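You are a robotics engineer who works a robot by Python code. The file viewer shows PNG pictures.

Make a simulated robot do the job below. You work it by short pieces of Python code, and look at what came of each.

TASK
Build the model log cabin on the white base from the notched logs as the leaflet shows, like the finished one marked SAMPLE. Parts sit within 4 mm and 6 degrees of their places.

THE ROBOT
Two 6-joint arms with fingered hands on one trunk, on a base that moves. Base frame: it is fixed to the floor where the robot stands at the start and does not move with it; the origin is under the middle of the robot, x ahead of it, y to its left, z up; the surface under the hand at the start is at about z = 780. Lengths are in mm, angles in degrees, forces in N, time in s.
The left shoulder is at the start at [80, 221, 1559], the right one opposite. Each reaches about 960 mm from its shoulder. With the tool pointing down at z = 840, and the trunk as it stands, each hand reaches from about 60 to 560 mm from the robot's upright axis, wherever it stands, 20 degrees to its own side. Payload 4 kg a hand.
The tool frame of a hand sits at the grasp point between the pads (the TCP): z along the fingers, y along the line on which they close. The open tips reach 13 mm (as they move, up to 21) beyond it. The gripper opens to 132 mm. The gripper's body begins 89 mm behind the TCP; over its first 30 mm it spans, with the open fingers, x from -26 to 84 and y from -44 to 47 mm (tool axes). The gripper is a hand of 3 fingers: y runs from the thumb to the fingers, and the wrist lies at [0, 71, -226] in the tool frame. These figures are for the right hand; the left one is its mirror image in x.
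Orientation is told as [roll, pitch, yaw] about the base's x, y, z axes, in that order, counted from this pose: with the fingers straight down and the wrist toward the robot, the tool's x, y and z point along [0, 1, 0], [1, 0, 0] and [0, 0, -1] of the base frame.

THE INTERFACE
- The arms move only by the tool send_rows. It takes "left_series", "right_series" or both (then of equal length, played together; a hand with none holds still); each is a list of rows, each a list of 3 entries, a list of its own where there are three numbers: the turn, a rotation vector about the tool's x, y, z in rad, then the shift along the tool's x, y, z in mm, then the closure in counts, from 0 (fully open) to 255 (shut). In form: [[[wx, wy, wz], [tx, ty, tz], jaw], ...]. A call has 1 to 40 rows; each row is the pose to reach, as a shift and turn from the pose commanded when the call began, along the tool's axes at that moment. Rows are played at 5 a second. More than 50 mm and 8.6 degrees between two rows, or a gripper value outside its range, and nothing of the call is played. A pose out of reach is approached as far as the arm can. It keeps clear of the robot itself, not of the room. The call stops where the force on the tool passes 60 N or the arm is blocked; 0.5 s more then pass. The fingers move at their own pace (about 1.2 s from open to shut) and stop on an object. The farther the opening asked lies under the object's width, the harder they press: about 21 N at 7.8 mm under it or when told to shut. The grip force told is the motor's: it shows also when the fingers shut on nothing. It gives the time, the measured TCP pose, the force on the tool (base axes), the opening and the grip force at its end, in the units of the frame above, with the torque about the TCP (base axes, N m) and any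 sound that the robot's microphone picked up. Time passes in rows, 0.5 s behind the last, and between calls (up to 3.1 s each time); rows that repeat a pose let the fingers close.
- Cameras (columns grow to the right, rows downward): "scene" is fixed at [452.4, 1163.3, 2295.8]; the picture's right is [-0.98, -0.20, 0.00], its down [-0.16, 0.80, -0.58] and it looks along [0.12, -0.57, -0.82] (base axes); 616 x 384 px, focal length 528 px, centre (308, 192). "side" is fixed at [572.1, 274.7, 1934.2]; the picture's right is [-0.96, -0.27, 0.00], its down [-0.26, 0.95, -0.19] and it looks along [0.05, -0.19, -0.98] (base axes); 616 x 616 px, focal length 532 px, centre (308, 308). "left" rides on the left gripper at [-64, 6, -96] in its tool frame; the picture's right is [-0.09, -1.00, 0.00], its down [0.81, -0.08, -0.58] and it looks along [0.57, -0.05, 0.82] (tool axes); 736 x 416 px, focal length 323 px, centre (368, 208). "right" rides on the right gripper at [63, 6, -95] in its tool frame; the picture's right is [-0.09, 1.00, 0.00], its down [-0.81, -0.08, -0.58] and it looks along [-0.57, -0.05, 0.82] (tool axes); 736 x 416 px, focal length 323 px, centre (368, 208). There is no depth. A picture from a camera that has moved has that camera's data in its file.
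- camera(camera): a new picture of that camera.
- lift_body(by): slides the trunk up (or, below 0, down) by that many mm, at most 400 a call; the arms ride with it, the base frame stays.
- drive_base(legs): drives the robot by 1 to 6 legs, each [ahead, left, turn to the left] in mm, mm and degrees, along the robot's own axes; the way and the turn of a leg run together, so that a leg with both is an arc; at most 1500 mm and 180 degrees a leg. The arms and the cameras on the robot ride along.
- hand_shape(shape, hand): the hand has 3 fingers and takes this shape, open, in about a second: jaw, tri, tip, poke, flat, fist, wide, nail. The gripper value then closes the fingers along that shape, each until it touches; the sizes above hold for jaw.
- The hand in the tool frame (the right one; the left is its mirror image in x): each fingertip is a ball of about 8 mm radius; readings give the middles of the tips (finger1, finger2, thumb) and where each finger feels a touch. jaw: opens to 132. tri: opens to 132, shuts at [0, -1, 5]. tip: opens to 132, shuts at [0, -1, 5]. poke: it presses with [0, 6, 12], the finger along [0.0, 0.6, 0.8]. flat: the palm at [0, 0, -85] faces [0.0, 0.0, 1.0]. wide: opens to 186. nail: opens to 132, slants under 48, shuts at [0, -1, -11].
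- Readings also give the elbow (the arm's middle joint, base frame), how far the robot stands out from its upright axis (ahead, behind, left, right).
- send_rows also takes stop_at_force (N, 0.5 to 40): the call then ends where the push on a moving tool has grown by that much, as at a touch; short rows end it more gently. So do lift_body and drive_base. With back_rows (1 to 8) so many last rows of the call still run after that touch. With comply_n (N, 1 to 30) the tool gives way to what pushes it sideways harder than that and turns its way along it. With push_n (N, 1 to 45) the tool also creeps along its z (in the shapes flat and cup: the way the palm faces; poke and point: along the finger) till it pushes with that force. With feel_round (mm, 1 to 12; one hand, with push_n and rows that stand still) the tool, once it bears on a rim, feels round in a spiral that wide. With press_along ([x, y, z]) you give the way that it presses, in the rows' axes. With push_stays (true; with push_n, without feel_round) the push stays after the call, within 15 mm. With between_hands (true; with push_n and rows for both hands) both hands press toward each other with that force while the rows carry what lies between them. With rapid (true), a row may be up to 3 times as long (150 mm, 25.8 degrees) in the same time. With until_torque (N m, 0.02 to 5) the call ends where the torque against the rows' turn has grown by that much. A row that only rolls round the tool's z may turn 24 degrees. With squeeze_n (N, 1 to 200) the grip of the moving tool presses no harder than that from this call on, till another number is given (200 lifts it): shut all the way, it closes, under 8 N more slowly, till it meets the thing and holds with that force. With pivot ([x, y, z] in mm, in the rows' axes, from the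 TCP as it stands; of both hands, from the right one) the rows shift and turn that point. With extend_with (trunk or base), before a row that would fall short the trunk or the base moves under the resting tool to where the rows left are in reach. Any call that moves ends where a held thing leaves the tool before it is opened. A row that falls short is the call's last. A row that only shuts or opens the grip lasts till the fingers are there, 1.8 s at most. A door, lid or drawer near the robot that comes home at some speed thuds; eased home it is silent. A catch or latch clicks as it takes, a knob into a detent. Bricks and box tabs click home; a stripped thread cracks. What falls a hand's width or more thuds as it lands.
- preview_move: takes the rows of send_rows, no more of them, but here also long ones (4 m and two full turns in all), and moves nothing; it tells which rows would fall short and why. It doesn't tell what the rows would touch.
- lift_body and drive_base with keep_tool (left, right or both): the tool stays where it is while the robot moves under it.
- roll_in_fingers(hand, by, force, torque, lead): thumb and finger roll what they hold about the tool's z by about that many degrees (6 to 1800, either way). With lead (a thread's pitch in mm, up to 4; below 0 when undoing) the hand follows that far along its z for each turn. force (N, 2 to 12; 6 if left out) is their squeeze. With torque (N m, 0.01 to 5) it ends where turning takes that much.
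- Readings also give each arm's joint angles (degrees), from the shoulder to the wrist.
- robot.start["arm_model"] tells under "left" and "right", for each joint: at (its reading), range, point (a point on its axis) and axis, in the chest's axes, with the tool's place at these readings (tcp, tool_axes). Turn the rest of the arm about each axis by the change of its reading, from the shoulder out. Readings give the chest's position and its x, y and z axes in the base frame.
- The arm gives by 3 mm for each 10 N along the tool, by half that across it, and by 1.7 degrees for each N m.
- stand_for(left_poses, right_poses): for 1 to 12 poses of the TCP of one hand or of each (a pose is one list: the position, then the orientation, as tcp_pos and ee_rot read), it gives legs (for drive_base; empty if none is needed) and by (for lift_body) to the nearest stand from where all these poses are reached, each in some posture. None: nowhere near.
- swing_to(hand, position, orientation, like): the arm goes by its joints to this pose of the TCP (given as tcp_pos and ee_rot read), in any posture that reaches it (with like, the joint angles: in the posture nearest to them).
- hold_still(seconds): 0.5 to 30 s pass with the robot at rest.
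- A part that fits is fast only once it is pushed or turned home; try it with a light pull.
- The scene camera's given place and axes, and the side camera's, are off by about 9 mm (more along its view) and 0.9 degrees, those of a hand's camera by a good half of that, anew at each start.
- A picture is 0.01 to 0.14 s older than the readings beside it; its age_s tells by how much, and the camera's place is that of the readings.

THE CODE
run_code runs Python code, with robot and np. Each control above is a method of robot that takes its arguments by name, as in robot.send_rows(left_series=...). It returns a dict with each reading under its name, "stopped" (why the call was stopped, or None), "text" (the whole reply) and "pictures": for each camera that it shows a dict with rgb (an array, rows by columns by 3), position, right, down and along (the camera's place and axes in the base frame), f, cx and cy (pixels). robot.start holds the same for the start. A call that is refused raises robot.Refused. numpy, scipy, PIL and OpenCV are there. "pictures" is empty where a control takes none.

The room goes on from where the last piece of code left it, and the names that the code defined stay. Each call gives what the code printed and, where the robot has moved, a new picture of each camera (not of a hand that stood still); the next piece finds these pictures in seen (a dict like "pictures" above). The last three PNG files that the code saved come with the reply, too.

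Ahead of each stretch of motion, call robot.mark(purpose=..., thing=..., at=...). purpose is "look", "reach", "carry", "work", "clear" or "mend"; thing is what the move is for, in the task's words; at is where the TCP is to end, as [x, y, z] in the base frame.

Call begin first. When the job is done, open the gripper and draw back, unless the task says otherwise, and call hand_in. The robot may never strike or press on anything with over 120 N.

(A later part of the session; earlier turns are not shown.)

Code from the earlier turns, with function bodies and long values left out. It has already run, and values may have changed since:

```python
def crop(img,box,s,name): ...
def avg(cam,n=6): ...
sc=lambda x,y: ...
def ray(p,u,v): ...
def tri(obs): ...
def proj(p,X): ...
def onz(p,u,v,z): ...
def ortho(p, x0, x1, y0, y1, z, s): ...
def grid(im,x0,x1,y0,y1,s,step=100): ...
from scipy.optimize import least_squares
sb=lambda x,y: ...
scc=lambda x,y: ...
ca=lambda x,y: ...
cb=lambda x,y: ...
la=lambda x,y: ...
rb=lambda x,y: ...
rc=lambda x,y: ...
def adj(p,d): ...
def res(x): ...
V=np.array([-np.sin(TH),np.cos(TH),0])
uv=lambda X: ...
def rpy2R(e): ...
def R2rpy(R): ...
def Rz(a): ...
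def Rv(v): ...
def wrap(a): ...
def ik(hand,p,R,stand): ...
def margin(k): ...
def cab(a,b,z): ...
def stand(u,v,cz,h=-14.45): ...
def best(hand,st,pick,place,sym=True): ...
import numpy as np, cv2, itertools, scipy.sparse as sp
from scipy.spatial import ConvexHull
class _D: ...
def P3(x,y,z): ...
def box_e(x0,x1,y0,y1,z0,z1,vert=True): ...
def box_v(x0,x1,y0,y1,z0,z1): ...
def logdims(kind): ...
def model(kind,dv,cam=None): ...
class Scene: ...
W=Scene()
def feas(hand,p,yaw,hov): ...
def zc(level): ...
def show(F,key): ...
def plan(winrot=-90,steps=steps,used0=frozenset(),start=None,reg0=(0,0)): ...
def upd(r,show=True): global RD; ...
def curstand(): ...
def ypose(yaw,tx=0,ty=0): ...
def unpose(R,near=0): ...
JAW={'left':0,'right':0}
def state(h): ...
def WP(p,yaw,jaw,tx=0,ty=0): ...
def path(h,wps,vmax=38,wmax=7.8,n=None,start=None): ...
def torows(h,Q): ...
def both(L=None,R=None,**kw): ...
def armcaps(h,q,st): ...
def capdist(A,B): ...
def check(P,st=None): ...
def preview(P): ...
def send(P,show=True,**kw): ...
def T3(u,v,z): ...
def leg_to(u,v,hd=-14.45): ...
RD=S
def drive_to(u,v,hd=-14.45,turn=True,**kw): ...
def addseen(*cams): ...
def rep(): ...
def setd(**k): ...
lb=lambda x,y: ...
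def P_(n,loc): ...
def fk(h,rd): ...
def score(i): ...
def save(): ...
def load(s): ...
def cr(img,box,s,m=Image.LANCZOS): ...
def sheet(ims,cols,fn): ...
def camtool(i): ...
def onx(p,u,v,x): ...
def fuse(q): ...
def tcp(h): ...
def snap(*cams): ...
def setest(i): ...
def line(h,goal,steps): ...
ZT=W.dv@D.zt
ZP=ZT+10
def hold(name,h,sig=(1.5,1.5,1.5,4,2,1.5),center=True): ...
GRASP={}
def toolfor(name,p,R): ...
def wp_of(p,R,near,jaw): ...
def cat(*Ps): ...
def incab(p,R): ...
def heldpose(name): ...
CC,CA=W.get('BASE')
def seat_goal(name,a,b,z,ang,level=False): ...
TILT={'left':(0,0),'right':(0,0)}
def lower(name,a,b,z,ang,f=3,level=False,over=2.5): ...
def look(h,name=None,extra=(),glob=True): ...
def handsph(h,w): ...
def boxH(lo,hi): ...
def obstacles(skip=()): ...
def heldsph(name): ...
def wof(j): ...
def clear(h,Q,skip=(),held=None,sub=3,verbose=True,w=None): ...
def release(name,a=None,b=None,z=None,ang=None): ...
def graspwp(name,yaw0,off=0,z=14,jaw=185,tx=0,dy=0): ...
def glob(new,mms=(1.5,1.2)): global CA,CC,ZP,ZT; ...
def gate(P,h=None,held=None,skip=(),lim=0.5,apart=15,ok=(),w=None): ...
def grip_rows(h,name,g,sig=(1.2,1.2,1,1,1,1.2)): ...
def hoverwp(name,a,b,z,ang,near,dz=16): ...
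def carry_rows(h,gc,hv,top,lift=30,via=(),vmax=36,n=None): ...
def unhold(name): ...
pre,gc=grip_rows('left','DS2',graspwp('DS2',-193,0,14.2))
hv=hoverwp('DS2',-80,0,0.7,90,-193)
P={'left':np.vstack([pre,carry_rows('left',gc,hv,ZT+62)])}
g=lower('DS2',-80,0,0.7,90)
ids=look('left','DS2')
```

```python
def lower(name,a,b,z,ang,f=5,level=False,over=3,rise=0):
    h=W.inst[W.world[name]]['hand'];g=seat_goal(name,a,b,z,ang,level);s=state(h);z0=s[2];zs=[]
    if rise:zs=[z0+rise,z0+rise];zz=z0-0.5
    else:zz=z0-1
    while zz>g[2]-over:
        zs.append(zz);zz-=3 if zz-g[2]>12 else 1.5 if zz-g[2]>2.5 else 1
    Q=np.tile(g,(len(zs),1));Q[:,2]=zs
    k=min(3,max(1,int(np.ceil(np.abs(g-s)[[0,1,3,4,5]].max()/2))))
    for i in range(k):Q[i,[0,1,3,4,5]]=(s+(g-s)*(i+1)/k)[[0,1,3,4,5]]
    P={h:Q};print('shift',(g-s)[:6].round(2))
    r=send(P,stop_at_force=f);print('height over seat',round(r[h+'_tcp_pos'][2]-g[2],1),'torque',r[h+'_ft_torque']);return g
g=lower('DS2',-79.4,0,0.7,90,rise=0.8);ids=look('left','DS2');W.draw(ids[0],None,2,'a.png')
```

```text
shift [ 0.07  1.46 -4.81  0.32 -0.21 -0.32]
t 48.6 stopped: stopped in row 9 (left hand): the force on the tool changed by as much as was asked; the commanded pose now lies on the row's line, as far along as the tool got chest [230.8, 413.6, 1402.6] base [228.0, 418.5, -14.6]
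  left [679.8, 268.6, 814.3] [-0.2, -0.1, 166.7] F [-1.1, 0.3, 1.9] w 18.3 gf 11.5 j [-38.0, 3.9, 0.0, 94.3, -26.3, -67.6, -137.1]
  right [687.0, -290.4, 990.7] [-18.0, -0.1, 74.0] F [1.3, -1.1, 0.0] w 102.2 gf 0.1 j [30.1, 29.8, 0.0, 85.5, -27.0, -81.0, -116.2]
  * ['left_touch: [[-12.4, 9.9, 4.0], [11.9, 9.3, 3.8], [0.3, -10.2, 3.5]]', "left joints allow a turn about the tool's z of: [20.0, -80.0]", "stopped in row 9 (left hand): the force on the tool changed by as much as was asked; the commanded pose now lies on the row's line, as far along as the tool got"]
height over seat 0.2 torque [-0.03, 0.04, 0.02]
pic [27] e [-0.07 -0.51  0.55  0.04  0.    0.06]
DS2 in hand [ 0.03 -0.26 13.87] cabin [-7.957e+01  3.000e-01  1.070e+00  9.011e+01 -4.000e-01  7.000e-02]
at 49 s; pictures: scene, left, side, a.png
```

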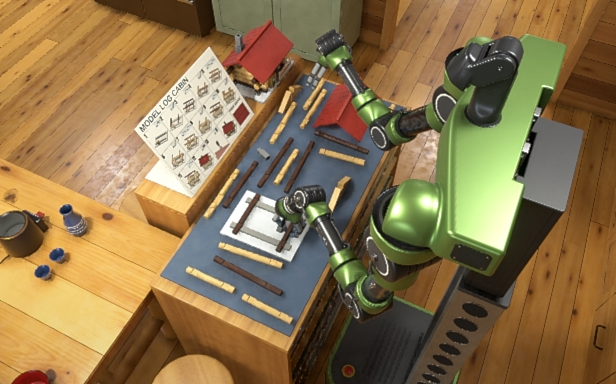

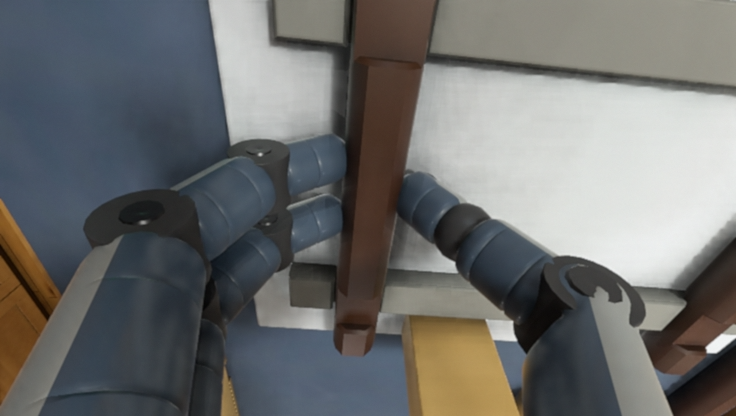

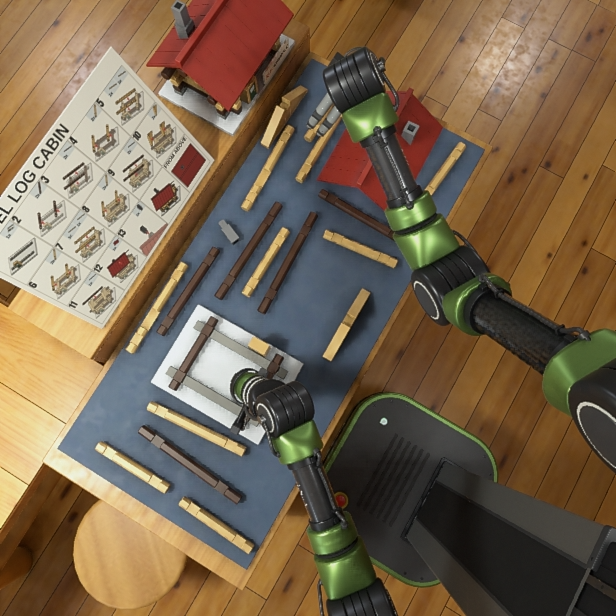

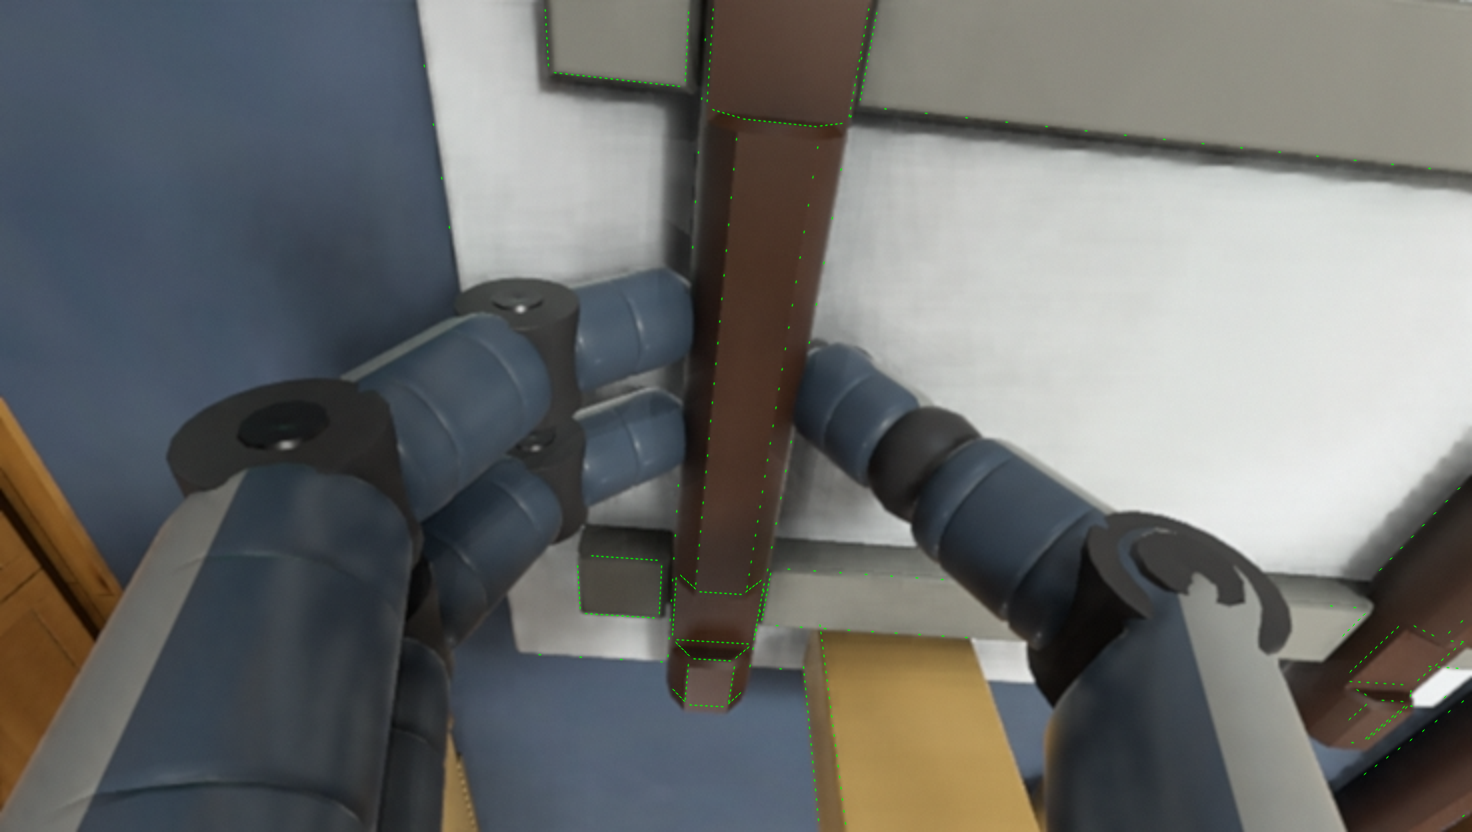

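```python
glob(ids);release('DS2',z=1);print(incab(*W.pose(W.world['DS1'])),incab(*W.pose(W.world['DS2'])))
def zfor(tx,z=14.2): return z+16.5*abs(np.sin(np.radians(tx)))
def scan(h,name,yaw0,offs,txs,w=27,z=14.2):
    for off in offs:
        for tx in txs:
            g=graspwp(name,yaw0,off,zfor(tx,z),190,tx);c=clear(h,g,skip=(name,),verbose=False,w=w)
            print(name,'off',off,'tx',tx,[(n,round(float(d),1)) for n,d in list(c.items())[:4]])
print('tx=+10: tool z in tool0',ypose(0).T@ypose(0,10)[:,2])
scan('right','DM2',74,(50,45,-45,-50),(0,10,15,20))
scan('right','DM1',165,(0,-15,-30,-45),(0,8,12))
def reach(h,q,czs=(1340,1370,1400,1430,1460,1490,1520),st=None):
    st=st or curstand();o=[]
    for cz in czs:
        k=ik(h,q[:3],ypose(*q[3:6]),st[:3]+(cz,));o.append(f"{cz}:{margin(k):.0f}({k['ext']:.2f},{k['j'][4]:.0f},{k['j'][5]:.0f})")
    print(' '.join(o))
```

```text
[80.6  -0.42  0.49 89.97  0.   -0.  ] [-79.6    0.23   1.    90.08   0.     0.  ]
tx=+10: tool z in tool0 [ 0.         -0.17364818  0.98480775]
DM2 off 50 tx 0 [('ROOF', -3.2), ('table', 1.3), ('LS4', 7.8), ('LS5', 40.6)]
DM2 off 50 tx 10 [('table', 0.4), ('ROOF', 0.8), ('LS4', 3.9), ('LS5', 49.9)]
DM2 off 50 tx 15 [('table', 0.0), ('LS4', 1.8), ('ROOF', 2.5), ('G1', 32.7)]
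DM2 off 50 tx 20 [('table', -0.4), ('LS4', 1.6), ('ROOF', 4.4), ('G1', 15.4)]
DM2 off 45 tx 0 [('ROOF', -4.5), ('table', 1.3), ('LS4', 8.0), ('LS5', 43.2)]
DM2 off 45 tx 10 [('ROOF', -0.1), ('table', 0.4), ('LS4', 6.1), ('LS5', 51.0)]
DM2 off 45 tx 15 [('table', 0.0), ('ROOF', 1.0), ('LS4', 4.9), ('G1', 32.8)]
DM2 off 45 tx 20 [('table', -0.4), ('LS4', 2.9), ('ROOF', 3.2), ('G1', 15.5)]
DM2 off -45 tx 0 [('ROOF', -14.0), ('table', 1.3), ('LS4', 18.9), ('DL3', 20.9)]
DM2 off -45 tx 10 [('ROOF', -11.5), ('table', 0.4), ('LS4', 13.3), ('DL3', 20.6)]
DM2 off -45 tx 15 [('ROOF', -11.1), ('table', 0.0), ('LS4', 10.9), ('DL3', 20.2)]
DM2 off -45 tx 20 [('ROOF', -9.5), ('table', -0.4), ('LS4', 8.8), ('DL3', 19.7)]
DM2 off -50 tx 0 [('ROOF', -13.7), ('table', 1.3), ('DL3', 16.2), ('LS4', 19.6)]
DM2 off -50 tx 10 [('ROOF', -10.0), ('table', 0.4), ('LS4', 14.0), ('DL3', 15.9)]
DM2 off -50 tx 15 [('ROOF', -9.9), ('table', 0.0), ('LS4', 11.6), ('DL3', 15.3)]
DM2 off -50 tx 20 [('ROOF', -9.9), ('table', -0.4), ('LS4', 9.5), ('DL3', 14.8)]
DM1 off 0 tx 0 [('LW1', -4.3), ('BASE', -2.0), ('table', 1.3), ('DL2', 11.8)]
DM1 off 0 tx 8 [('BASE', -2.6), ('LW1', -0.8), ('table', 0.6), ('DL2', 8.5)]
DM1 off 0 tx 12 [('BASE', -3.3), ('table', 0.3), ('LW1', 0.6), ('DL2', 7.1)]
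DM1 off -15 tx 0 [('LW1', -3.9), ('table', 1.3), ('BASE', 6.7), ('DL2', 11.7)]
DM1 off -15 tx 8 [('LW1', -0.3), ('table', 0.6), ('BASE', 5.9), ('DL2', 8.5)]
DM1 off -15 tx 12 [('table', 0.3), ('LW1', 0.9), ('BASE', 5.9), ('DL2', 7.1)]
DM1 off -30 tx 0 [('LW1', -3.9), ('table', 1.3), ('DL2', 9.4), ('leaflet', 13.3)]
DM1 off -30 tx 8 [('LW1', 0.1), ('table', 0.6), ('DL2', 6.1), ('leaflet', 19.5)]
DM1 off -30 tx 12 [('table', 0.3), ('LW1', 1.4), ('DL2', 4.8), ('BASE', 20.1)]
DM1 off -45 tx 0 [('LW1', -3.2), ('table', 1.3), ('DL2', 9.5), ('leaflet', 13.5)]
DM1 off -45 tx 8 [('table', 0.6), ('LW1', 1.6), ('DL2', 6.2), ('leaflet', 19.7)]
DM1 off -45 tx 12 [('table', 0.3), ('LW1', 3.5), ('DL2', 4.8), ('leaflet', 22.5)]
at 49 s; pictures: none, as the robot has not moved
```

```python
def jfit(i,o1,o2):
    ct=camtool(i);f=lambda x:np.r_[proj(ct,[-12-x[2],x[0],x[1]])-o1,proj(ct,[12-x[2],x[0],x[1]])-o2];o=least_squares(f,[38,-12,9]);return o.x.round(1),o.fun.round(1)
print('w31',jfit(10,(232,148.5),(247,220.5)),'w16',jfit(15,(257,149.5),(267,219)),'w41',jfit(19,(215,148),(230,220)))
for i,o_ in((10,(111,215.5)),(15,(141,215)),(19,(93,217))):print('PIP',onx(camtool(i),*o_,-24.5).round(1))
for i,o_ in((10,(483,228)),(15,(461,228)),(19,(494,232))):print('thumb DIP',onx(camtool(i),*o_,0).round(1))
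for i,o_ in((10,(617,289)),(15,(590,280)),(19,(633,292))):print('thumb PIP',onx(camtool(i),*o_,-12.5).round(1))
a_=np.radians(np.arange(0,360,11.25));c_,s_=np.cos(a_),np.sin(a_);o_=0*a_
k_=np.arange(120)+.5;ph=np.arccos(1-2*k_/120);th=np.pi*(1+5**.5)*k_
DIRS=np.vstack([np.c_[c_,s_,o_],np.c_[c_,o_,s_],np.c_[o_,c_,s_],np.c_[np.cos(th)*np.sin(ph),np.sin(th)*np.sin(ph),np.cos(ph)]])
_HB={}
def hullsB(kind):
    key=(kind,W.dv.round(0).tobytes())
    if key not in _HB:
        _HB[key]=[]
        for v,H in zip(model(kind,W.dv)[1],W.hulls(kind)):
            Vv=np.array(v)@W.dv;_HB[key].append((np.vstack([H,np.c_[DIRS,-(Vv@DIRS.T).max(0)]]),Vv))
    return _HB[key]
def obstacles(skip=()):
    out=[]
    for n,Vv in(('shelf',[T3(u,v,z) for u in(911,1200) for v in(-335,545) for z in(700,856)]),('sample',[T3(u,v,z) for v in(-275,-12) for u,z in((912,856),(912,962),(1015,1042),(1120,962),(1120,856))]),('leaflet',[T3(u,v,z) for v in(52,485) for u,z in((921,862),(1076,1128),(1150,856))])):
        Vv=np.array(Vv);Dw=DIRS@Rz(-14.45).T;out.append((n,np.vstack([ConvexHull(Vv).equations,np.c_[Dw,-(Vv@Dw.T).max(0)]]),Vv.mean(0),600))
    for name,k in W.world.items():
        I=W.inst[k]
        if name in skip or I['mode']=='held':continue
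        p,R=W.pose(k)
        for H,Vv in hullsB(I['kind']):N=H[:,:3]@R.T;c=Vv.mean(0);out.append((name,np.c_[N,H[:,3]-N@p],p+R@c,np.linalg.norm(Vv-c,axis=1).max()))
    return out
def clear(h,Q,skip=(),held=None,sub=3,verbose=True,w=None):
    Q=np.atleast_2d(Q);ob=obstacles(skip);res={}
    QQ=[Q[0]]+[a+(b-a)*t for a,b in zip(Q[:-1],Q[1:]) for t in np.arange(1,sub+1)/sub]
    for i,q in enumerate(QQ):
        R=ypose(*q[3:6])
        for tag,S_ in(('',handsph(h,w or wof(q[6]))),)+((('*',heldsph(held)),) if held else ()):
            X=q[:3]+S_[:,:3]@R.T;d=(X[:,2]-S_[:,3]-ZT).min();key=tag+'table'
            if d<res.get(key,(1e9,))[0]:res[key]=(d,i/sub)
            for n,H,c,rad in ob:
                ix=np.linalg.norm(X-c,axis=1)-S_[:,3]<rad+40
                if not ix.any():continue
                d=((X[ix]@H[:,:3].T+H[:,3]).max(1)-S_[ix,3]).min();key=tag+n
                if d<res.get(key,(1e9,))[0]:res[key]=(d,i/sub)
    o=sorted(res.items(),key=lambda x:x[1][0])
    if verbose:print('clear',[(n,round(float(d),1),round(i,1)) for n,(d,i) in o[:7] if d<40])
    return {n:d for n,(d,i) in o}
scan('right','DM2',74,(48,42),(10,15,20),w=25)
scan('right','DM1',165,(8,0,-6),(8,12,16),w=25)
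```

```text
w31 (array([ 38.3, -11.5,   8.3]), array([ 1.8, -0.3, -2.1,  0.3])) w16 (array([33. , -8.2,  6.9]), array([ 1.2, -0.1, -1.4,  0.1])) w41 (array([ 43.2, -11. ,   7.6]), array([ 0.7, -0.1, -0.8,  0.1]))
PIP [-24.5  44.9 -48.1]
PIP [-24.5  40.6 -47.4]
PIP [-24.5  47.2 -48.8]
thumb DIP [  0.  -35.1 -11.1]
thumb DIP [  0.  -27.9 -12. ]
thumb DIP [ -0.  -38.1 -12.7]
thumb PIP [-12.5 -49.3 -45.3]
thumb PIP [-12.5 -44.7 -43.3]
thumb PIP [-12.5 -52.3 -45.9]
DM2 off 48 tx 10 [('table', 0.6), ('ROOF', 1.9), ('LS4', 7.0), ('sample', 304.3)]
DM2 off 48 tx 15 [('table', 0.3), ('ROOF', 4.5), ('LS4', 5.2), ('sample', 309.5)]
DM2 off 48 tx 20 [('table', -0.1), ('LS4', 3.3), ('ROOF', 6.5), ('shelf', 312.2)]
DM2 off 42 tx 10 [('ROOF', -0.4), ('table', 0.6), ('LS4', 7.7), ('sample', 298.5)]
DM2 off 42 tx 15 [('table', 0.3), ('ROOF', 2.0), ('LS4', 5.9), ('sample', 303.9)]
DM2 off 42 tx 20 [('table', -0.1), ('LS4', 4.0), ('ROOF', 4.4), ('shelf', 306.6)]
DM1 off 8 tx 8 [('BASE', -0.6), ('table', 0.7), ('LW1', 0.8), ('DL2', 14.4)]
DM1 off 8 tx 12 [('BASE', -1.5), ('table', 0.5), ('LW1', 2.8), ('DL2', 13.6)]
DM1 off 8 tx 16 [('BASE', -2.3), ('table', 0.2), ('LW1', 4.3), ('DL2', 12.7)]
DM1 off 0 tx 8 [('BASE', -0.8), ('table', 0.7), ('LW1', 1.0), ('DL2', 10.7)]
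DM1 off 0 tx 12 [('BASE', -1.6), ('table', 0.5), ('LW1', 3.0), ('DL2', 9.2)]
DM1 off 0 tx 16 [('BASE', -2.4), ('table', 0.2), ('LW1', 4.5), ('DL2', 7.8)]
DM1 off -6 tx 8 [('table', 0.7), ('LW1', 1.2), ('BASE', 1.6), ('DL2', 9.2)]
DM1 off -6 tx 12 [('table', 0.5), ('BASE', 1.1), ('LW1', 3.0), ('DL2', 7.8)]
DM1 off -6 tx 16 [('table', 0.2), ('BASE', 0.6), ('LW1', 4.6), ('DL2', 6.2)]
at 49 s; pictures: none, as the robot has not moved
```

```python
def handsph(h,w):
    S_=[];m=1 if h=='right' else -1
    for x,sg in((12,1),(-12,1),(0,-1)):
        sl=np.radians((42 if sg>0 else 35)+0.25*(31-w));t=np.array([x,sg*(w/2+8),4.6]);dp=t+(22 if sg>0 else 20)*np.array([0,sg*np.sin(sl),-np.cos(sl)]);kn=np.array([x,sg*((46.5 if sg>0 else 49)+0.28*(w-31)),-46]);b=np.array([x,sg*30,-90])
        for a,c,r0,r1,n in((t,dp,8.3,8.6,9),(dp,kn,9.5 if sg>0 else 9,10.5,8),(kn,b,13.5,13,8)):
            for f in np.linspace(0,1,n):S_.append(np.r_[a+(c-a)*f,r0+(r1-r0)*f])
    S_+=[[0,0,-130,50],[m*68,6,-108,20],[m*45,6,-122,15],[0,30,-175,52],[0,71,-226,75]]
    return np.array(S_)
def placewp(name,g,a,b,z,ang,near):
    p,R=W.pose(W.world[name]);Rt=ypose(*g[3:6]);Rn=Rz(CA+ang)@R.T@Rt;return wp_of(cab(a,b,ZP+z)+Rz(CA+ang)@R.T@(g[:3]-p),Rn,near,255)
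def upz(q,d): q=q.copy();q[2]+=d;return q
g1=graspwp('DM1',165,3,zfor(9,15.5),207,9);clear('right',g1,skip=('DM1',));q=placewp('DM1',g1,0,-55,10,0,77);print(g1.round(1),q.round(1));reach('right',g1);reach('right',upz(g1,50));reach('right',q);reach('right',upz(q,55));clear('right',q,w=30)
g2=graspwp('DM2',74,47,zfor(14),207,14);clear('right',g2,skip=('DM2',));q=placewp('DM2',g2,0,55,10,180,77);print(g2.round(1),q.round(1));reach('right',g2);reach('right',upz(g2,80));reach('right',q);reach('right',upz(q,55));clear('right',q,w=30)
g3=graspwp('LS2',-107,0,14.2,180);reach('left',g3);reach('left',upz(g3,70))
```

```text
clear [('BASE', -0.2, 0.0), ('table', 2.0, 0.0), ('LW1', 2.6, 0.0), ('DL2', 12.1, 0.0), ('shelf', 23.0, 0.0), ('DS1', 23.7, 0.0), ('leaflet', 32.8, 0.0)]
[890.4 108.6 807.3 164.7   9.    0.  207. ] [747.3 195.8 827.3  76.6   9.   -0.  255. ]
1340:6(0.87,-49,-166) 1370:7(0.89,-44,-165) 1400:9(0.92,-38,-163) 1430:12(0.94,-33,-160) 1460:11(0.97,-26,-156) 1490:1(0.99,-16,-144) 1520:-10(1.02,-10,-118)
1340:4(0.84,-57,-168) 1370:5(0.86,-52,-167) 1400:7(0.88,-47,-165) 1430:8(0.90,-42,-164) 1460:10(0.92,-37,-162) 1490:13(0.95,-30,-159) 1520:8(0.98,-23,-154)
1340:-2(0.85,-117,-81) 1370:2(0.87,-113,-77) 1400:5(0.89,-110,-73) 1430:9(0.92,-106,-69) 1460:14(0.94,-101,-64) 1490:10(0.97,-96,-59) 1520:-0(1.00,-88,-51)
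1340:-7(0.82,-122,-88) 1370:-4(0.83,-119,-84) 1400:-1(0.85,-116,-80) 1430:2(0.88,-113,-76) 1460:6(0.90,-109,-72) 1490:10(0.92,-105,-68) 1520:14(0.95,-101,-63)
clear [('BASE', 8.5, 0.0), ('table', 21.6, 0.0)]
clear [('table', 0.4, 0.0), ('ROOF', 4.3, 0.0), ('LS4', 5.7, 0.0)]
[ 528.1 -145.   807.4   74.1   14.     0.   207. ] [724.2 314.8 827.4  76.6  14.   -0.  255. ]
1340:30(0.69,-85,-112) 1370:33(0.72,-82,-108) 1400:36(0.75,-79,-104) 1430:40(0.78,-75,-100) 1460:43(0.81,-72,-96) 1490:46(0.84,-69,-91) 1520:48(0.88,-66,-86)
1340:22(0.62,-93,-122) 1370:25(0.65,-90,-118) 1400:28(0.67,-87,-114) 1430:31(0.70,-84,-111) 1460:34(0.73,-81,-107) 1490:37(0.76,-78,-103) 1520:41(0.79,-74,-99)
1340:-10(0.89,-125,-69) 1370:-7(0.91,-122,-64) 1400:-3(0.93,-118,-60) 1430:2(0.96,-113,-55) 1460:5(0.98,-107,-49) 1490:-5(1.01,-97,-41) 1520:-16(1.03,-96,-39)
1340:-16(0.86,-131,-78) 1370:-13(0.88,-128,-73) 1400:-10(0.90,-125,-68) 1430:-6(0.92,-121,-64) 1460:-2(0.94,-117,-59) 1490:3(0.96,-112,-54) 1520:3(0.99,-106,-48)
clear [('DS2', 3.9, 0.0), ('BASE', 6.9, 0.0), ('table', 19.7, 0.0), ('LL1', 22.8, 0.0)]
1340:7(0.63,-108,97) 1370:11(0.66,-104,93) 1400:15(0.69,-100,90) 1430:19(0.72,-96,87) 1460:22(0.75,-93,84) 1490:26(0.79,-89,80) 1520:30(0.82,-85,77)
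1340:-2(0.57,-117,106) 1370:2(0.59,-113,102) 1400:6(0.62,-109,98) 1430:10(0.65,-105,95) 1460:14(0.68,-101,91) 1490:17(0.71,-98,88) 1520:21(0.74,-94,85)
at 49 s; pictures: none, as the robot has not moved
```

```python
def opn(h,jaw=195):
    s=state(h);s[6]=jaw;return s
robot.mark(purpose='clear',thing='second dark short log',at=(state('left')[:3]+[0,0,63]).tolist())
op=opn('left');clear('left',[op,upz(op,63)]);r=send({'left':op[None]},show=False);r=upd(robot.lift_body(by=63))
g3=graspwp('LS2',-107,0,14.2,180);hl=upz(g3,75);s=state('left');m1=(s+hl)/2;m1[2]+=10
hr=upz(g1,26);m2=WP(T3(790,130,940),120,140,4,-8)
P=both([m1,hl],[m2,upz(hr,35),hr]);gate(P)
robot.mark(purpose='reach',thing='first dark medium log',at=hr[:3].tolist())
r=send(P);ids=look('right')+look('left',extra=('side',));glob(ids);rep();W.draw(ids[0],None,2.2,'a.png')
```

```text
clear [('BASE', 1.8, 0.0), ('DS2', 4.9, 0.0), ('table', 11.9, 0.0)]
t 52.0 stopped: None chest [232.5, 413.2, 1462.9] base [228.0, 418.5, -14.6]
  left [678.7, 269.2, 876.8] [-0.1, 0.0, 166.8] F [0.4, -0.6, 0.1] w 32.0 gf 0.1 j [-38.1, 3.7, 0.0, 94.7, -26.4, -67.7, -137.1]
  right [687.1, -290.7, 1051.4] [-17.9, -0.1, 74.1] F [-0.2, 1.1, 0.2] w 102.2 gf 0.0 j [30.1, 29.9, 0.0, 85.7, -27.0, -81.2, -116.3]
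rows 16 arms apart 183 {'left': (np.float64(13.2), 15, 4, [-9.0, -7.0, 107.0, 41.0, -102.0, 91.0]), 'right': (np.float64(10.0), 13, 8, [10.0, 28.0, 50.0, -16.0, -31.0, -160.0])}
clear []
clear [('DM1', 15.7, 15.0), ('LW1', 20.6, 15.0), ('BASE', 21.0, 15.0), ('table', 28.0, 15.0), ('DL2', 29.6, 15.0), ('shelf', 33.0, 15.0), ('DS1', 35.6, 15.0)]
t 56.6 stopped: None chest [233.0, 416.1, 1462.0] base [228.0, 418.5, -14.6]
  left [688.6, 541.5, 877.8] [-0.1, 0.0, -107.0] F [-0.1, -0.5, 0.0] w 39.8 gf 0.1 j [-9.2, -7.5, 0.0, 106.9, -40.6, -101.4, -90.9]
  right [891.7, 108.8, 834.9] [-0.1, 9.0, 164.6] F [0.2, 0.3, -0.5] w 24.6 gf 0.0 j [-9.7, 27.9, 0.0, 51.5, -14.9, -31.8, -160.3]
  * ["left joints allow a turn about the tool's z of: [80.0, -20.0]", "right joints allow a turn about the tool's z of: [60.0, 0.0]"]
pic [28] e [-1.56 -0.07 -0.29  0.02 -0.    0.06]
pic [29, 30] e [ 0.22  1.11  0.44  0.01  0.01 -0.03]
{'one': 1.0, 'r': 10.0, 'h': 9.1, 'fw': 5.1, 'gw': 9.2, 'nd': 4.4, 'nw': 11.2, 'sS': 55.1, 'sL': 80.2, 'LS': 84.4, 'LM': 109.5, 'LL': 124.5, 'w0': 7.5, 'w1': 52.7, 'wd': 1.0, 'pa': 130.0, 'pb': 95.0, 'pt': 10.3, 'sl': 109.8, 'sw': 9.5, 'sh': 9.6, 'sf': 4.5, 'snw': 11.7, 'd0': -53.8, 'd1': -16.2, 'db0': -68.1, 'db1': -91.0, 'dz': 51.7, 'gl': 85.2, 'gt': 10.3, 'ge': 8.5, 'gh': 59.7, 'gn': 11.9, 'gf': 45.2, 'Rl': 126.2, 'Rw': 98.1, 'Re': 4.1, 'Rh': 68.1, 'Rr': 5.3, 'Rt': 85.7, 'Rrl': 124.9, 'ka': -45.1, 'kb': 40.2, 'kw': 13.2, 'kz': 77.6, 'kh': 7.2, 'cw': 9.8, 'cl': 39.5, 'cp': 7.0, 'cq': 17.4, 'zt': 789.3}
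{'side': [0.06, -2.68, 16.9, -0.58, -0.19, -0.39], 'scene': [2.58, -11.11, 6.52, 0.38, 0.47, 0.1], 'left': [-0.92, 0.78, 7.53, 0.29, 0.18, -0.06], 'right': [1.5, -5.07, -14.06, -0.07, 0.3, 0.34]}
sd zt 0.26 cams [[1.14, 1.09, 0.72, 0.05, 0.06, 0.04], [1.95, 2.27, 1.42, 0.07, 0.06, 0.05], [0.24, 0.26, 0.3, 0.03, 0.04, 0.04], [0.35, 0.4, 0.38, 0.05, 0.05, 0.05]]
[(19, [-0.85, 0.31, -0.18, 0.02, 0.03, -0.03]), (21, [-0.68, -0.47, -0.96, -0.05, 0.07, -0.02]), (23, [0.24, -0.55, 0.24, 0.01, 0.01, 0.02]), (25, [-0.38, -0.31, -0.49, 0.08, -0.03, 0.03]), (26, [0.05, 0.19, -0.08, -0.02, -0.08, 0.07]), (27, [-0.01, -0.42, 0.53, 0.03, 0.01, 0.02]), (28, [-0.71, -0.1, -0.2, 0.02, 0.0, 0.03]), (29, [0.15, 0.68, 0.31, 0.01, 0.01, -0.02])]
at 57 s; pictures: scene, right, left, side, a.png
```

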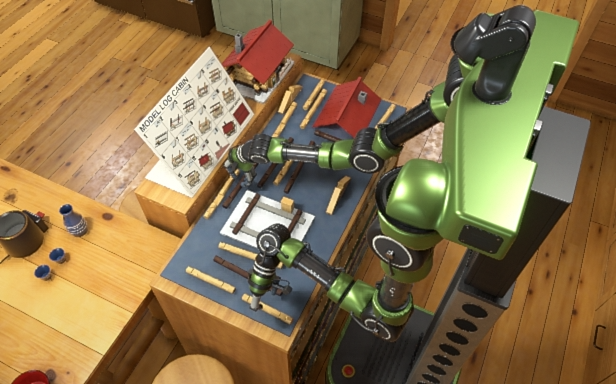

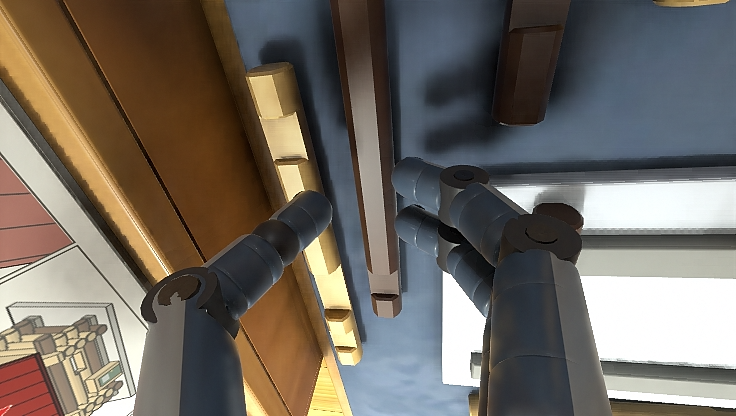

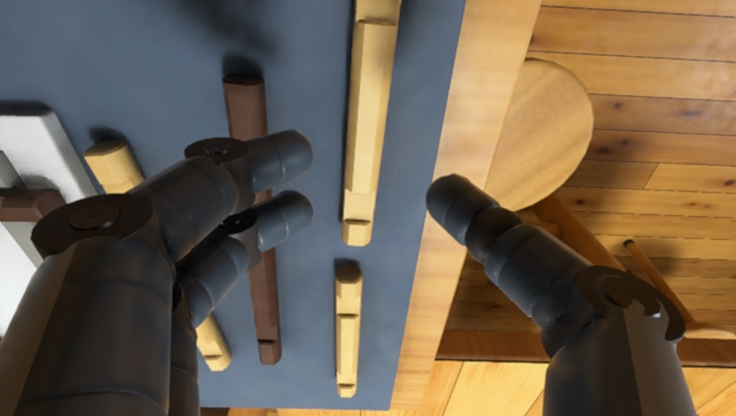

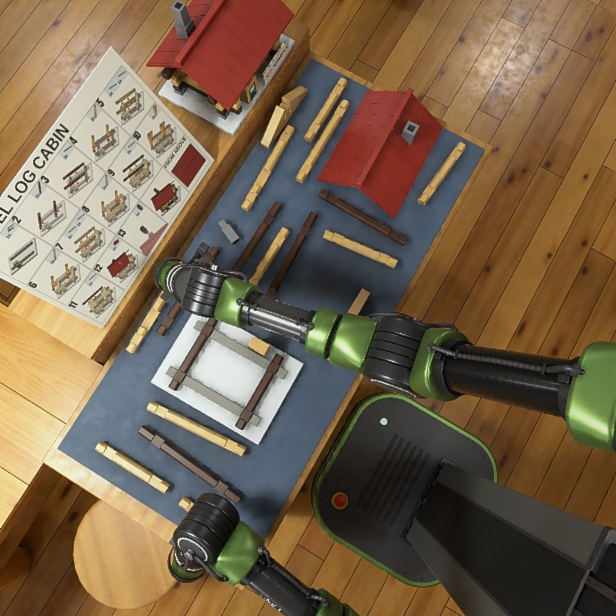

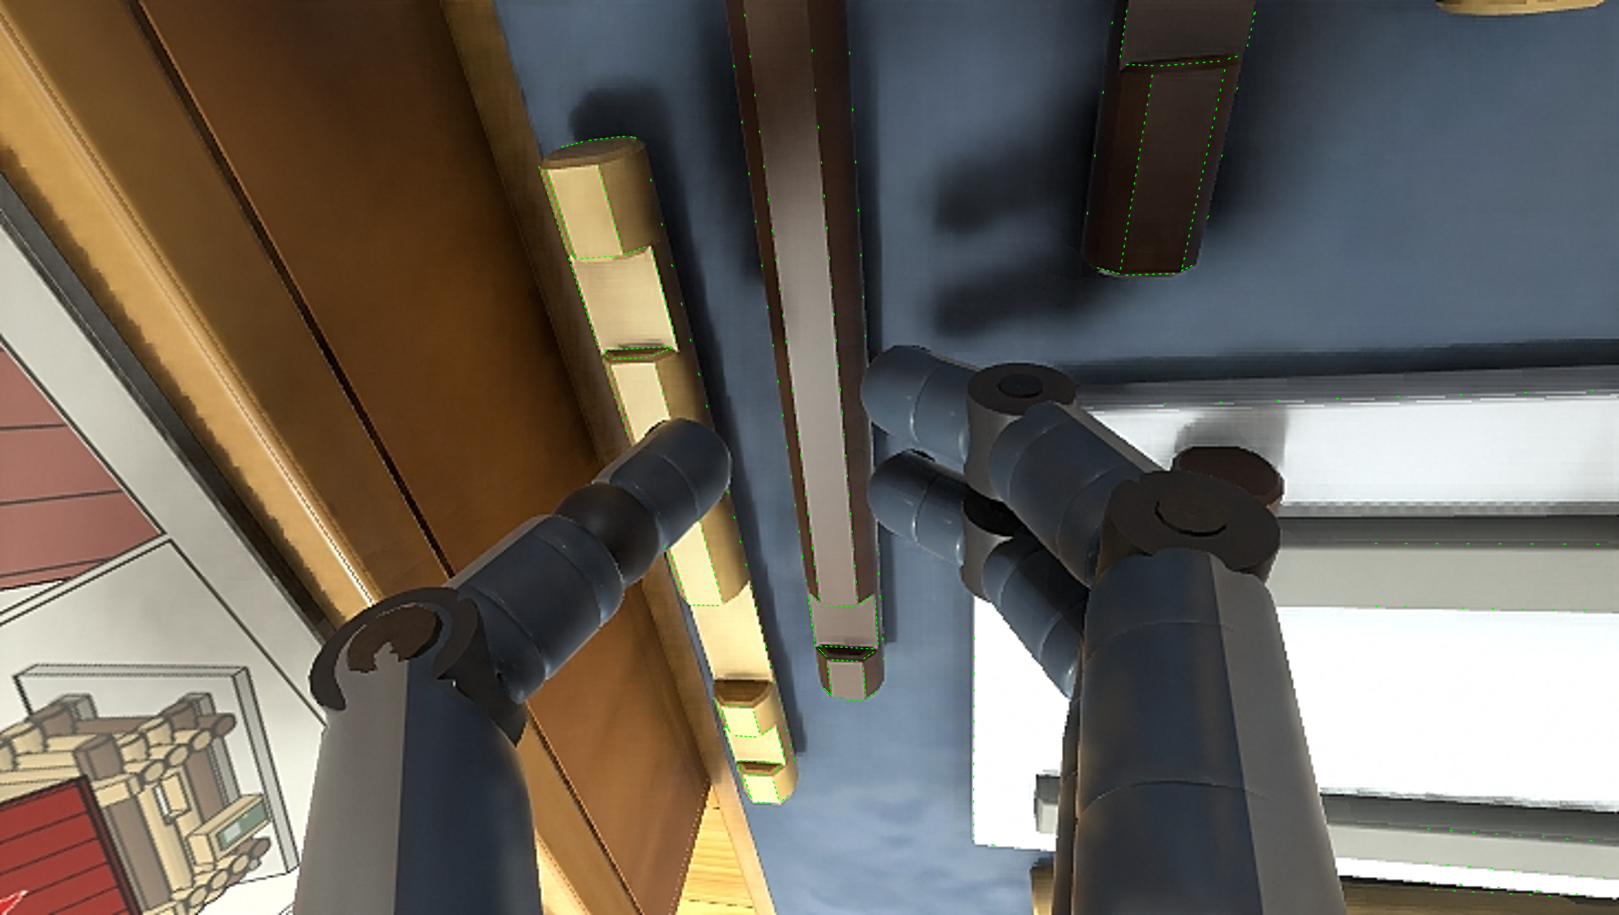

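```python
def graspwp(name,yaw0,off=0,z=14,jaw=185,tx=0,dy=0):
    p,a=W.get(name);yaw=yaw0+((a-90-yaw0+90)%180-90);R=ypose(yaw,tx,0)
    if W.inst[W.world[name]]['kind'] in 'SMLW': c=p+Rz(a)@[off,0,9]-R[:,2]*(z-4.6-9)/np.cos(np.radians(tx))
    else: c=p+Rz(a)@[off,0,z-4.6]
    return WP(c-R@[0,dy,4.6],yaw,jaw,tx,0)
print(proj(camtool(ids[0]),W.pics[ids[0]]['hands']['right']['tips']).round(),RD['right_fingertips'])
def descend(h,g,f=3,fine=8):
    s=state(h);zs=[];zz=s[2]
    while zz>g[2]+0.3:
        zz=max(g[2],zz-(4.5 if zz-g[2]>fine+3 else 2));zs.append(zz)
    Q=line(h,g,zs);k=min(2,len(Q))
    for i in range(len(Q)):Q[i,[0,1,3,4,5]]=(s+(g-s)*min(1,(i+1)/k))[[0,1,3,4,5]]
    return Q
g1=graspwp('DM1',165,2,zfor(9,15.5),207,9,dy=0.3);Q=descend('right',g1);clear('right',Q);print((g1-state('right')).round(1))
robot.mark(purpose='reach',thing='first dark medium log',at=g1[:3].tolist())
r=send({'right':Q},stop_at_force=3);ids=look('right');W.draw(ids[0],None,2.2,'a.png');print((g1-state('right')).round(1))
```

```text
[[410. 175.]
 [412. 225.]
 [308. 212.]] [[11.9, 19.9, 6.5], [-12.3, 20.1, 5.5], [0.1, -22.3, 4.1]]
clear [('BASE', -0.3, 8.0), ('table', 2.2, 8.0), ('DM1', 2.4, 8.0), ('LW1', 3.0, 8.0), ('DL2', 11.5, 8.0), ('shelf', 23.2, 8.0), ('DS1', 23.6, 8.0)]
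[ -0.7  -0.9 -28.2   0.1   0.    0.2   0. ]
t 59.0 stopped: None chest [232.2, 416.0, 1466.5] base [228.0, 418.5, -14.6]
  left [689.3, 543.1, 878.6] [-0.1, 0.0, -107.0] F [-0.4, 0.4, 0.2] w 39.8 gf 0.0 j [-9.1, -7.6, 0.0, 106.6, -40.6, -101.1, -90.7]
  right [890.9, 107.6, 806.8] [0.4, 9.1, 164.6] F [0.3, 0.1, 0.8] w 24.6 gf 0.1 j [-9.8, 31.0, 0.0, 40.9, -20.0, -24.5, -155.0]
  * ['right_touch: [-, [-10.7, 33.7, 2.1], -]', "right joints allow a turn about the tool's z of: [40.0, 0.0]"]
pic [31] e [-0.61 -0.48  0.93  0.01 -0.03  0.07]
[-1.   0.9 -0.5  0.  -0.2 -0.2  0. ]
at 59 s; pictures: scene, right, side, a.png
```

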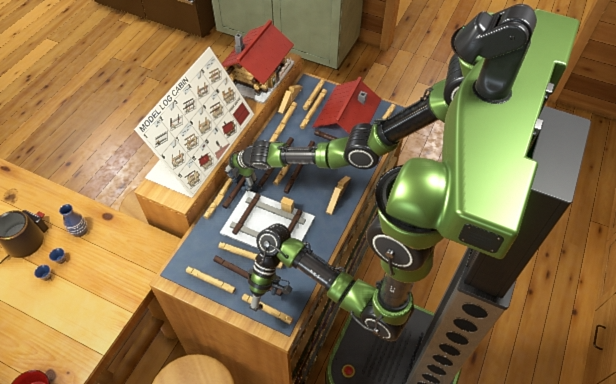

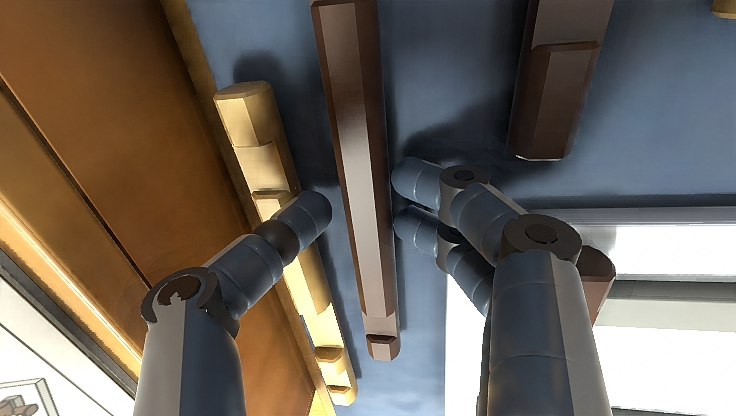

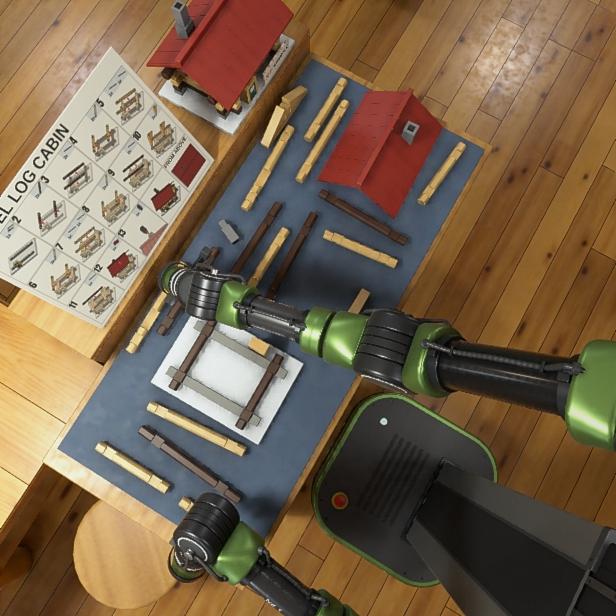

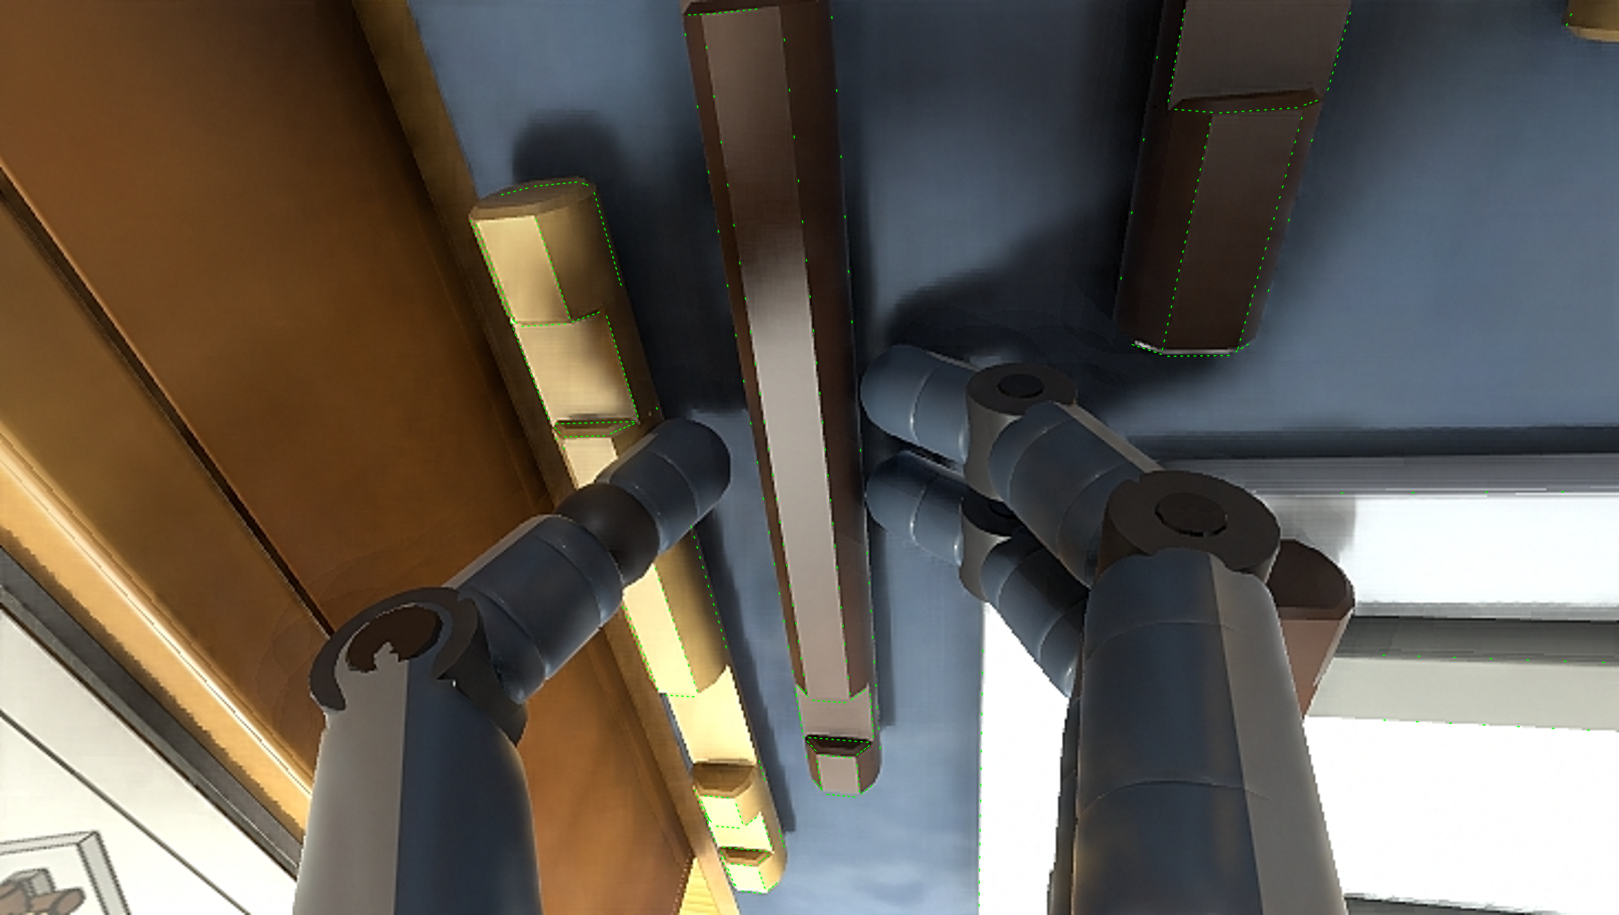

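```python
glob(ids)
pre,gc=grip_rows('right','DM1',np.r_[state('right')[:3],g1[3],9,0,207]);pre=pre[-1:]
hv=hoverwp('DM1',0,-53.8,10,0,77,dz=13);up=upz(gc,40);top=ZT+96
m1=up*0.6+hv*0.4;m1[2]=top-4;h2=hv.copy();h2[2]=top-8;h2[:3]+=4*V;h3=upz(hv,22);h3[:3]+=2*V
P={'right':np.vstack([pre,path('right',[up,m1,h2,h3,hv],start=gc,vmax=32)])};gate(P,'right','DM1',ok=('BASE',))
print(clear('right',P['right'][3:],held='DM1')['BASE'])
robot.mark(purpose='carry',thing='first dark medium log',at=hv[:3].tolist())
r=send(P,squeeze_n=12);ids=look('right','DM1');W.draw(ids[0],None,2.2,'a.png')
```

```text
last correction [ 0.   0.   0.   0.1 -0.2 -0.2]
rows 16 arms apart 69 {'right': (np.float64(8.9), 13, 13, [27.0, 26.0, 54.0, -44.0, -103.0, -65.0])}
clear [('*table', -0.5, 0.0), ('table', 3.0, 0.0), ('BASE', 3.0, 0.0), ('*BASE', 4.8, 15.0), ('LW1', 5.2, 0.0), ('*DS2', 6.8, 15.0), ('*DS1', 6.9, 15.0)]
clear [('*BASE', 4.8, 12.0), ('*DS2', 6.8, 12.0), ('*DS1', 6.9, 12.0), ('BASE', 9.3, 12.0), ('*table', 32.5, 12.0), ('table', 36.0, 12.0)]
9.31377160150564
t 62.8 stopped: None chest [233.1, 416.3, 1465.1] base [228.0, 418.5, -14.6]
  left [689.6, 543.3, 878.4] [-0.1, -0.1, -107.0] F [0.1, 0.8, 0.3] w 39.8 gf 0.1 j [-9.1, -7.6, 0.0, 106.6, -40.6, -101.1, -90.7]
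  right [745.3, 196.8, 841.8] [0.5, 9.0, 76.6] F [0.6, 0.1, -0.3] w 0.3 gf 12.0 j [-27.4, 26.2, 0.0, 54.9, -44.0, -103.3, -65.7]
  * ["right joints allow a turn about the tool's z of: [40.0, -100.0]"]
pic [32] e [-0.56  0.26  0.52  0.    0.1   0.05]
DM1 in hand [ 2.24  2.95 18.57] cabin [-2.040e+00 -5.337e+01  2.385e+01  1.600e-01  8.800e-01 -3.000e-02]
at 63 s; pictures: scene, right, side, a.png
```

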